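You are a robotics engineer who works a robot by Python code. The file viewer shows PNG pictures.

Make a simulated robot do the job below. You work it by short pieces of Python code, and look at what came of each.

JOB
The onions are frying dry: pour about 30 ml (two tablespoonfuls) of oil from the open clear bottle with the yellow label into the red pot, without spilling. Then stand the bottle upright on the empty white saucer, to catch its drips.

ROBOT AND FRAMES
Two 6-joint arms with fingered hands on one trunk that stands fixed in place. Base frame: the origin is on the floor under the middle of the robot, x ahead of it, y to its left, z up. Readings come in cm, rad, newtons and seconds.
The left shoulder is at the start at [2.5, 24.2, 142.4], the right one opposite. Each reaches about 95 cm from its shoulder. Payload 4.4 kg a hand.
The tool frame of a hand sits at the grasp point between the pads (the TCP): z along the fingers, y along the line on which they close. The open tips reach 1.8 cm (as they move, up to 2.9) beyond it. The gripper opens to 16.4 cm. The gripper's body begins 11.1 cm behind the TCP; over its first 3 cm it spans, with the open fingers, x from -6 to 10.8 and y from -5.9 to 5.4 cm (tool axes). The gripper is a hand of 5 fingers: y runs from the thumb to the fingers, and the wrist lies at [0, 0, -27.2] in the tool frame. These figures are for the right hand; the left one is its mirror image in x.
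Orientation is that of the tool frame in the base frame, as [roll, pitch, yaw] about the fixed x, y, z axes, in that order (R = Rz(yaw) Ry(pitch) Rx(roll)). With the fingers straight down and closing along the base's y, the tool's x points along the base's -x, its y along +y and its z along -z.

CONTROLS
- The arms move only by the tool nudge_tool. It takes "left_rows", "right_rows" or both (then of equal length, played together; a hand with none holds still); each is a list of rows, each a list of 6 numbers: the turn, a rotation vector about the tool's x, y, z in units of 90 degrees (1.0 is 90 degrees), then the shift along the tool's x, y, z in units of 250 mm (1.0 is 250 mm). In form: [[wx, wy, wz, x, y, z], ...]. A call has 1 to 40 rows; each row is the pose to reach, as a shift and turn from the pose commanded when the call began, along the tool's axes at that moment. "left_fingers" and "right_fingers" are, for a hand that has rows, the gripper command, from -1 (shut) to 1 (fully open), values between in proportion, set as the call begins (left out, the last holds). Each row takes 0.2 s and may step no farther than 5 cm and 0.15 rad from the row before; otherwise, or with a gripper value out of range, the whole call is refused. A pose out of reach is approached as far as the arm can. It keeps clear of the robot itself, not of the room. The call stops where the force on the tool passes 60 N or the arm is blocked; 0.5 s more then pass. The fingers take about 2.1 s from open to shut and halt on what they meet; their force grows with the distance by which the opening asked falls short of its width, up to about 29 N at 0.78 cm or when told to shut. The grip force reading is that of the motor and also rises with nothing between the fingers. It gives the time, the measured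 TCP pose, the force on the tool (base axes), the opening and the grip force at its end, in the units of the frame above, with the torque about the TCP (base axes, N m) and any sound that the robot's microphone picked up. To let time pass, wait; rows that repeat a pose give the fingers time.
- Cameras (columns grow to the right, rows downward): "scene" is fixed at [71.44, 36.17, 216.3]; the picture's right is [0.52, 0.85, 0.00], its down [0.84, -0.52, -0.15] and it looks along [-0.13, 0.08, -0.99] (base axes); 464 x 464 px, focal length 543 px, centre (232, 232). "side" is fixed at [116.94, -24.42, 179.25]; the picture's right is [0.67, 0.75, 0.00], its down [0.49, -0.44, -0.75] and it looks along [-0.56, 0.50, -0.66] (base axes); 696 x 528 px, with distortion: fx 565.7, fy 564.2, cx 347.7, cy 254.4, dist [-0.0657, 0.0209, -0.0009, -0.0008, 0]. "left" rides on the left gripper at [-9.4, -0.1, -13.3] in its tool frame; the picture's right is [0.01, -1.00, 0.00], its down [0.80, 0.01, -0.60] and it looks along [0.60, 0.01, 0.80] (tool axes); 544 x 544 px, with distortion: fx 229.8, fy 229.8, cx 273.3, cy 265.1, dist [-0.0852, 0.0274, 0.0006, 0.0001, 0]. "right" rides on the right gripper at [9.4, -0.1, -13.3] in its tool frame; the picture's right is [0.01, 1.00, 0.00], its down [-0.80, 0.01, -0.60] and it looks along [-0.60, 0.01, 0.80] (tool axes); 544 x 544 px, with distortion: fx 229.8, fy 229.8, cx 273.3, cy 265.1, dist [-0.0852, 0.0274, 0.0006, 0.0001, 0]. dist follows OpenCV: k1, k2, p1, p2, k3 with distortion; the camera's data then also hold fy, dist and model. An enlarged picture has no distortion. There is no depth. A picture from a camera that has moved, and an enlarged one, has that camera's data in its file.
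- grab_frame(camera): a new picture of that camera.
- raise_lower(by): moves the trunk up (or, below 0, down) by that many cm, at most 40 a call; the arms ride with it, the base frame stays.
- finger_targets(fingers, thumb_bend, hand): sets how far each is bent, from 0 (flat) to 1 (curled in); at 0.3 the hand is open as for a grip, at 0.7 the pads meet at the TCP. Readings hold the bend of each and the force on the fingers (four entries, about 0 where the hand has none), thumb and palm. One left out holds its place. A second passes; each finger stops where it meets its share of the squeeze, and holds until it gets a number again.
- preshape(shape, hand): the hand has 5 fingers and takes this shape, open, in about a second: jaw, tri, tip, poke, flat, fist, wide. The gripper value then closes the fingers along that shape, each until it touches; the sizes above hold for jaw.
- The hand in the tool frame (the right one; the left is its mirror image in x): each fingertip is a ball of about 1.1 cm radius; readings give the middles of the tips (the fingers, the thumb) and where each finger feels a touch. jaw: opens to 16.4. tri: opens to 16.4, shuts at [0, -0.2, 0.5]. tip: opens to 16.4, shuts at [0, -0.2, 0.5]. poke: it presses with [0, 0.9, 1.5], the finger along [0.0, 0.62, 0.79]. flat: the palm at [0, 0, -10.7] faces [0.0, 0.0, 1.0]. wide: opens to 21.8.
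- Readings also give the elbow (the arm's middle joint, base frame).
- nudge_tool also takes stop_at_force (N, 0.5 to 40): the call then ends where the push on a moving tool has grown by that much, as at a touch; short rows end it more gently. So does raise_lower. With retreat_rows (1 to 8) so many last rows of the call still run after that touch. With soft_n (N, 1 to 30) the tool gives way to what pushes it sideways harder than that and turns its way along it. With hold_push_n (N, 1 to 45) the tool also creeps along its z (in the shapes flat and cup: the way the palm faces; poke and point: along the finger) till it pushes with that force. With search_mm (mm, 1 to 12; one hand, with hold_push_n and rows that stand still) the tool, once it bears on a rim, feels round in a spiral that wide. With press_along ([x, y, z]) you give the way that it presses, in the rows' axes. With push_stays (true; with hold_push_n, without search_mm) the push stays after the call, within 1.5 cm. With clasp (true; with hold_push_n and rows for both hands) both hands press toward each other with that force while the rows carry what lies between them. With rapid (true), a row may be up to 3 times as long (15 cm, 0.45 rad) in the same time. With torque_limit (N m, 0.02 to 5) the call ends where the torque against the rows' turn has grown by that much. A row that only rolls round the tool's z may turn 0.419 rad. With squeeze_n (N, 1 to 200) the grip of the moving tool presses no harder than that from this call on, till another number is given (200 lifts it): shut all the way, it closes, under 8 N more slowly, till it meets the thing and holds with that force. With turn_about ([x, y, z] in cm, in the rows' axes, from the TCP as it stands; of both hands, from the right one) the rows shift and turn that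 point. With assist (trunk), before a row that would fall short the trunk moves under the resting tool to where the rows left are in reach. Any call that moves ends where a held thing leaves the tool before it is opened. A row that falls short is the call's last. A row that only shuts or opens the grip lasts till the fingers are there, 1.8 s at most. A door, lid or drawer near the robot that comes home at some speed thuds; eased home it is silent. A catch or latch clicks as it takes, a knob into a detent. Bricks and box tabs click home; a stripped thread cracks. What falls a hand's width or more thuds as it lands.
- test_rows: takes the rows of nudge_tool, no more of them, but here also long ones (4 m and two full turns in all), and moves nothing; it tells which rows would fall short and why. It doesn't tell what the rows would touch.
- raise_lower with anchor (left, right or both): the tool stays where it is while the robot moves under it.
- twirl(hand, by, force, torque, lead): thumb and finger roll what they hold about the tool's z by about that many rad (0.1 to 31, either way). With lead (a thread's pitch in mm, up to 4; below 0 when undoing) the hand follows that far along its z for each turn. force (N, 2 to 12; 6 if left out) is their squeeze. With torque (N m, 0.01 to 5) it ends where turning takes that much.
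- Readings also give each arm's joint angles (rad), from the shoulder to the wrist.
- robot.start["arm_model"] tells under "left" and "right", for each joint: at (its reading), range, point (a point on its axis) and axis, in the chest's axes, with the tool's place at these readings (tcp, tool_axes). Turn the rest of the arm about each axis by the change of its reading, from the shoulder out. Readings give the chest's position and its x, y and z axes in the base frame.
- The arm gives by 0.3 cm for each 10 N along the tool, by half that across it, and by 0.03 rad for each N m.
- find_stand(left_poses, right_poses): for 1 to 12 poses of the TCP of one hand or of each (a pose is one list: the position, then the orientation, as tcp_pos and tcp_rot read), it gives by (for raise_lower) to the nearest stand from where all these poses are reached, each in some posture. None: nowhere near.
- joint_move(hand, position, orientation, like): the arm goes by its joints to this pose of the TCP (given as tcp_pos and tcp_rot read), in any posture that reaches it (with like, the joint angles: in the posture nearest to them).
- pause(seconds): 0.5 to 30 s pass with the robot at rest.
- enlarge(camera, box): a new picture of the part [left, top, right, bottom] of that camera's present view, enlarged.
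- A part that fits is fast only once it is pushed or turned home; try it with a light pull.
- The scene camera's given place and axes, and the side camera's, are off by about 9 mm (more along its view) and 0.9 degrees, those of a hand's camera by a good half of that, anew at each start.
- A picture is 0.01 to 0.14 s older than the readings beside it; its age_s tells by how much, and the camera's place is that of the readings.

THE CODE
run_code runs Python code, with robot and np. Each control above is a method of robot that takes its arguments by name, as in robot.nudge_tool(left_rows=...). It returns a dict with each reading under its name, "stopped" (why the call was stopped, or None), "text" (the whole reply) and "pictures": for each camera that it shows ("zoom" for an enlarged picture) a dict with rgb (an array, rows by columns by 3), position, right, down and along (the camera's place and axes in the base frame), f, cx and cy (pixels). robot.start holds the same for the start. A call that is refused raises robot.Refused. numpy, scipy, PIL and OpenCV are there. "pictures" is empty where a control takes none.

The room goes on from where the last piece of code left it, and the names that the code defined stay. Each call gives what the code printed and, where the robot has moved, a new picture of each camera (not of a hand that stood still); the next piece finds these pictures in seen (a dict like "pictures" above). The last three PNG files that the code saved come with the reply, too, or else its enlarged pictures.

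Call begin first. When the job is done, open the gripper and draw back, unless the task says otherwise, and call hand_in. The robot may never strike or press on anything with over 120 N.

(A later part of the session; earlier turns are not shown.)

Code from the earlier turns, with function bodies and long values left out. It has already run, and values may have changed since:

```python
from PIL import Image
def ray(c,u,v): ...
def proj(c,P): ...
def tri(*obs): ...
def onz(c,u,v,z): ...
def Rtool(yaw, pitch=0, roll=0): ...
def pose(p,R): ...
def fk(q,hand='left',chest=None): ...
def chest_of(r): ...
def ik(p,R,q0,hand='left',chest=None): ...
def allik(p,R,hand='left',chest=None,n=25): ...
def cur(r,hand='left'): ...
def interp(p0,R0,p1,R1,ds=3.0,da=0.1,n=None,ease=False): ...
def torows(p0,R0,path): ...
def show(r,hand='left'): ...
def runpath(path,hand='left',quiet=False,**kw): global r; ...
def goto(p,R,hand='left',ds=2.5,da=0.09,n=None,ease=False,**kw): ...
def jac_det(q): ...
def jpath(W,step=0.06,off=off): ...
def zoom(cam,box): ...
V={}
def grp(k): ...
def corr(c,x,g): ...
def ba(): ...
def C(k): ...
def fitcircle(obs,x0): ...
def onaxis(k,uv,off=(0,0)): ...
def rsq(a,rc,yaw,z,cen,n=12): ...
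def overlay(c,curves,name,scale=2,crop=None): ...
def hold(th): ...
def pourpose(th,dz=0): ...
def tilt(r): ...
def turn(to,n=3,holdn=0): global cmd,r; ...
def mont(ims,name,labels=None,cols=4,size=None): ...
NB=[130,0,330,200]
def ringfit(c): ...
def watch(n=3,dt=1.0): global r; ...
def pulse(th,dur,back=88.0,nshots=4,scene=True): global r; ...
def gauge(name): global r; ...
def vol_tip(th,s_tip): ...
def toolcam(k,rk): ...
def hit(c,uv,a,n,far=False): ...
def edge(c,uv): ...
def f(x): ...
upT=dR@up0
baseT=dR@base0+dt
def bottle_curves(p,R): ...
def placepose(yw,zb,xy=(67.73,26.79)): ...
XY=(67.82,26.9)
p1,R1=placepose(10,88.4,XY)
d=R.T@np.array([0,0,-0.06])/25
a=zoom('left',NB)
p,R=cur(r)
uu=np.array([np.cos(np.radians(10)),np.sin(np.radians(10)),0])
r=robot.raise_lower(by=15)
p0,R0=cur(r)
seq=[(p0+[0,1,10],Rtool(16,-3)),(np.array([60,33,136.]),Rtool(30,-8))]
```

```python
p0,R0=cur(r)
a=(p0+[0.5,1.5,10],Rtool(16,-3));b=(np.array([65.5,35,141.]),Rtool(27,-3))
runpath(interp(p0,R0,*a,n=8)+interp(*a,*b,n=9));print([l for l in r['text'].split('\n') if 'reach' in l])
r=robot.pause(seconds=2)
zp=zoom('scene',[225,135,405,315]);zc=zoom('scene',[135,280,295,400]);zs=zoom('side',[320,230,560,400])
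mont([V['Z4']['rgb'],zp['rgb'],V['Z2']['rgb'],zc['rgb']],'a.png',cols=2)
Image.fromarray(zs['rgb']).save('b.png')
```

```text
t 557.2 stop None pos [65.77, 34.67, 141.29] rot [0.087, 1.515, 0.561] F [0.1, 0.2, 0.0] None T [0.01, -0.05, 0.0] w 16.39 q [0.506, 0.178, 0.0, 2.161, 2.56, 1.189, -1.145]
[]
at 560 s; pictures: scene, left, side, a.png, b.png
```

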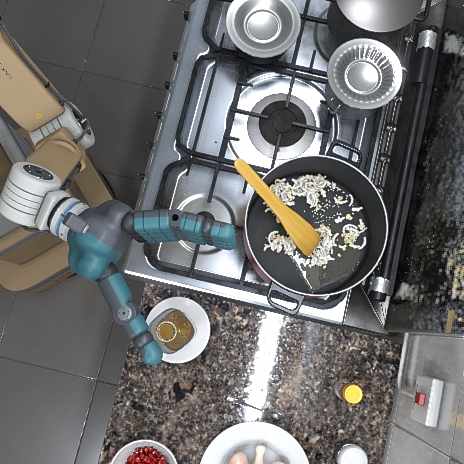

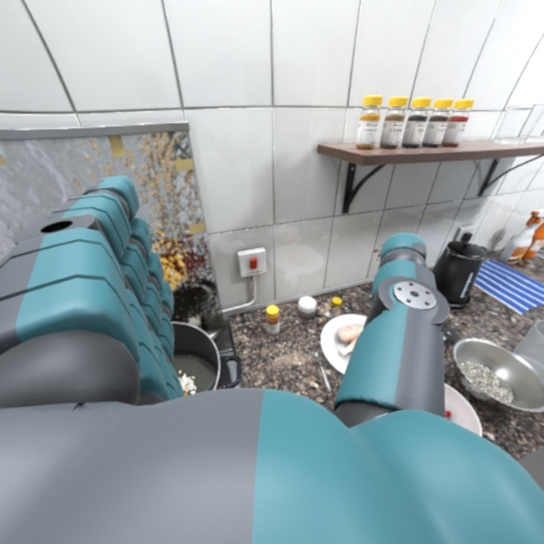

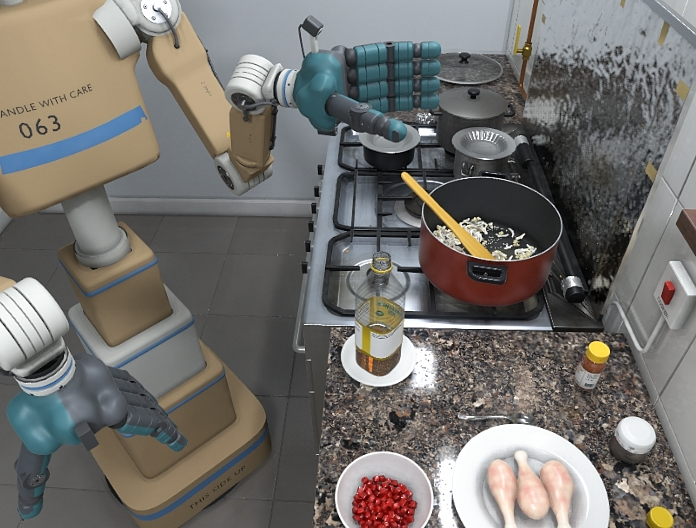

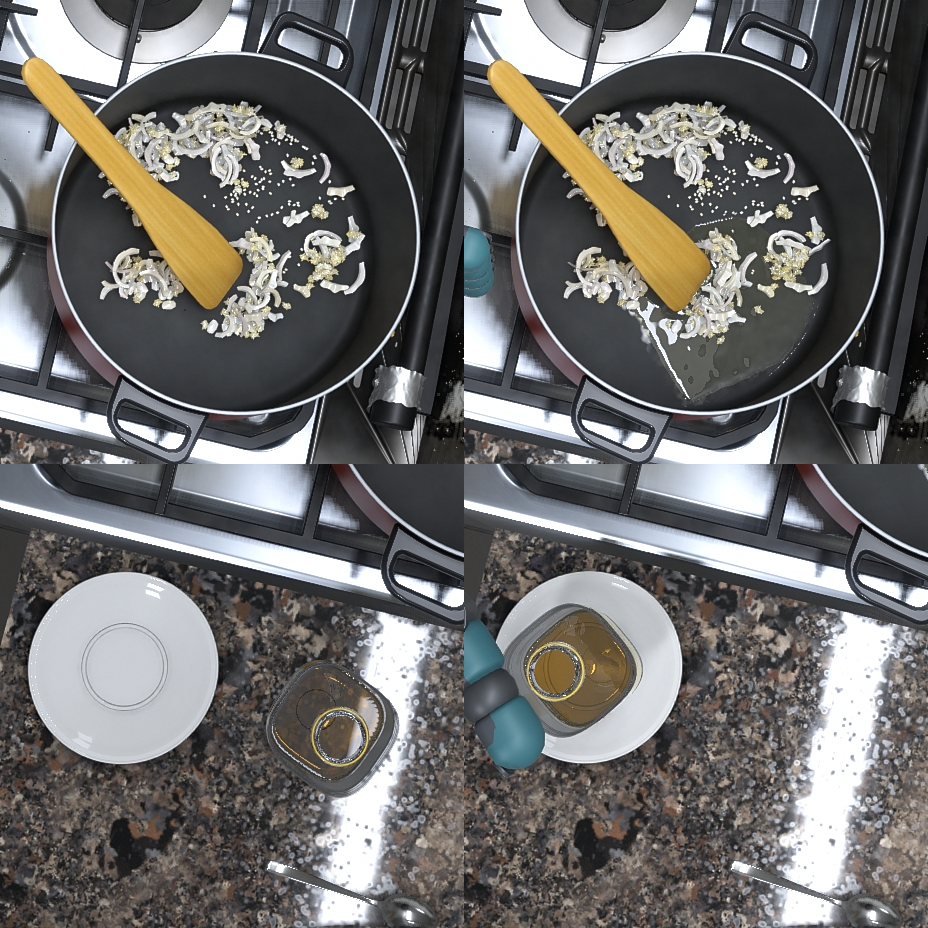

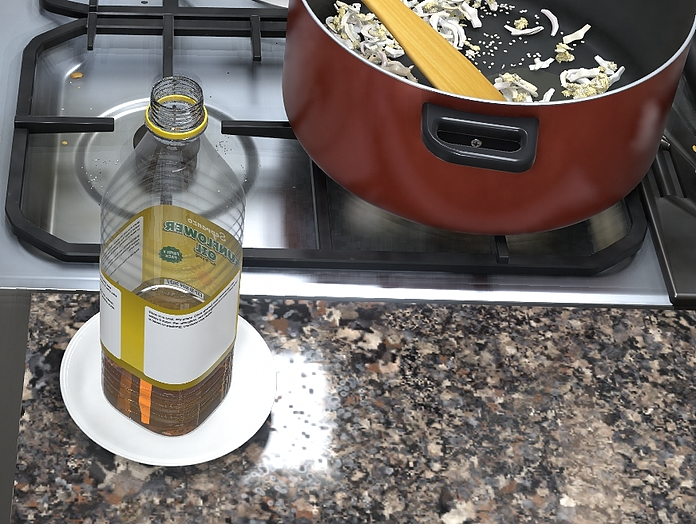

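```python
h=zoom('side',[455,250,520,295]);w=zoom('side',[390,150,590,330])
mont([V['Z3']['rgb'],w['rgb']],'a.png',cols=2)
Image.fromarray(h['rgb']).save('b.png')
k=zoom('scene',[255,270,325,325]);Image.fromarray(k['rgb']).save('c.png')
```

```text
at 566 s; pictures: a.png, b.png, c.png
```

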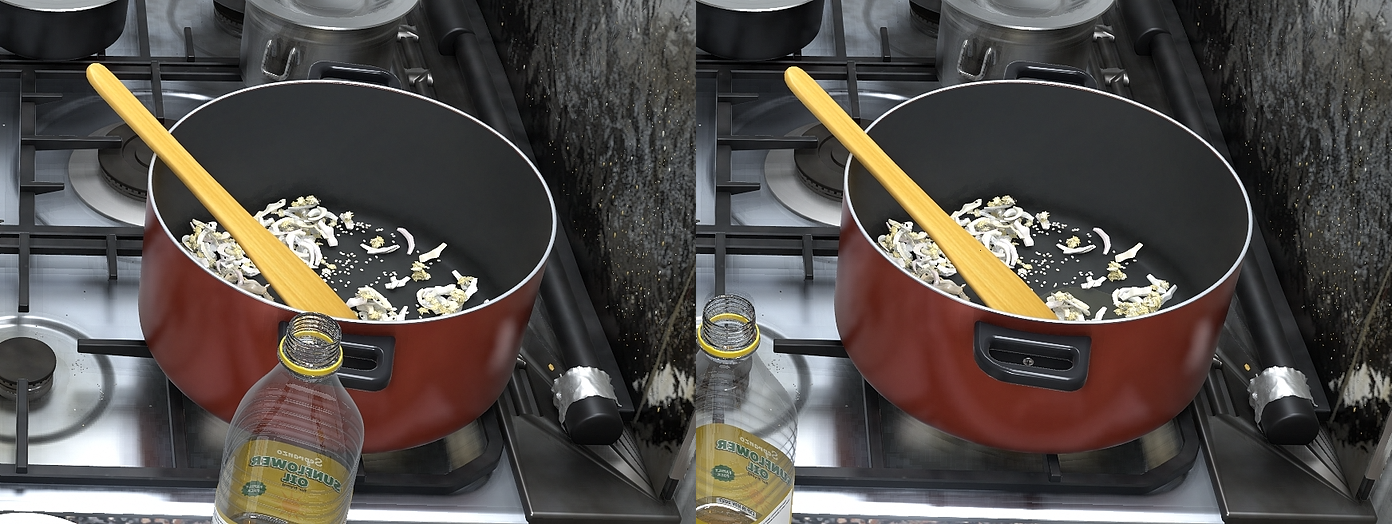

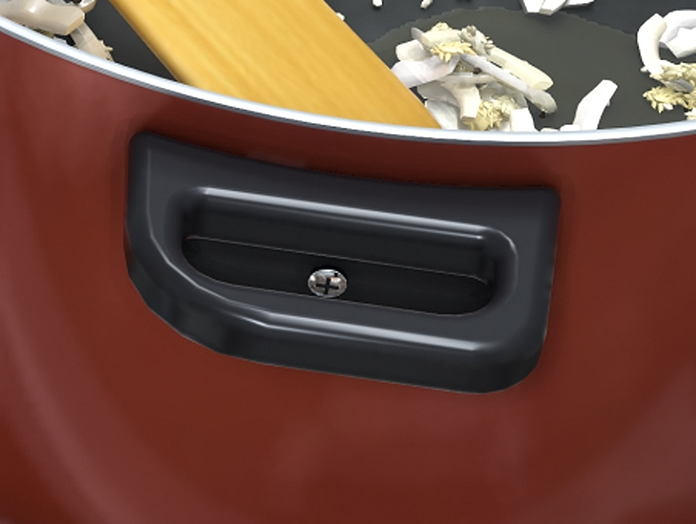

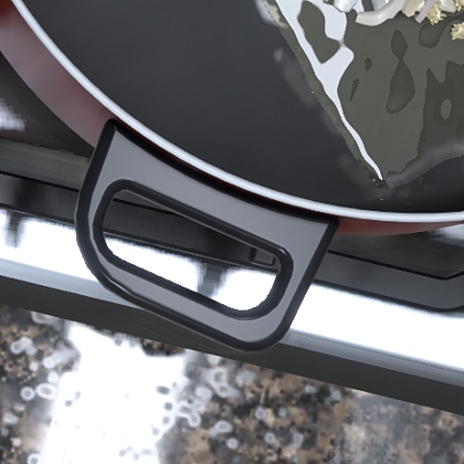

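Request:
hand_in()

```text
Handed in.
```

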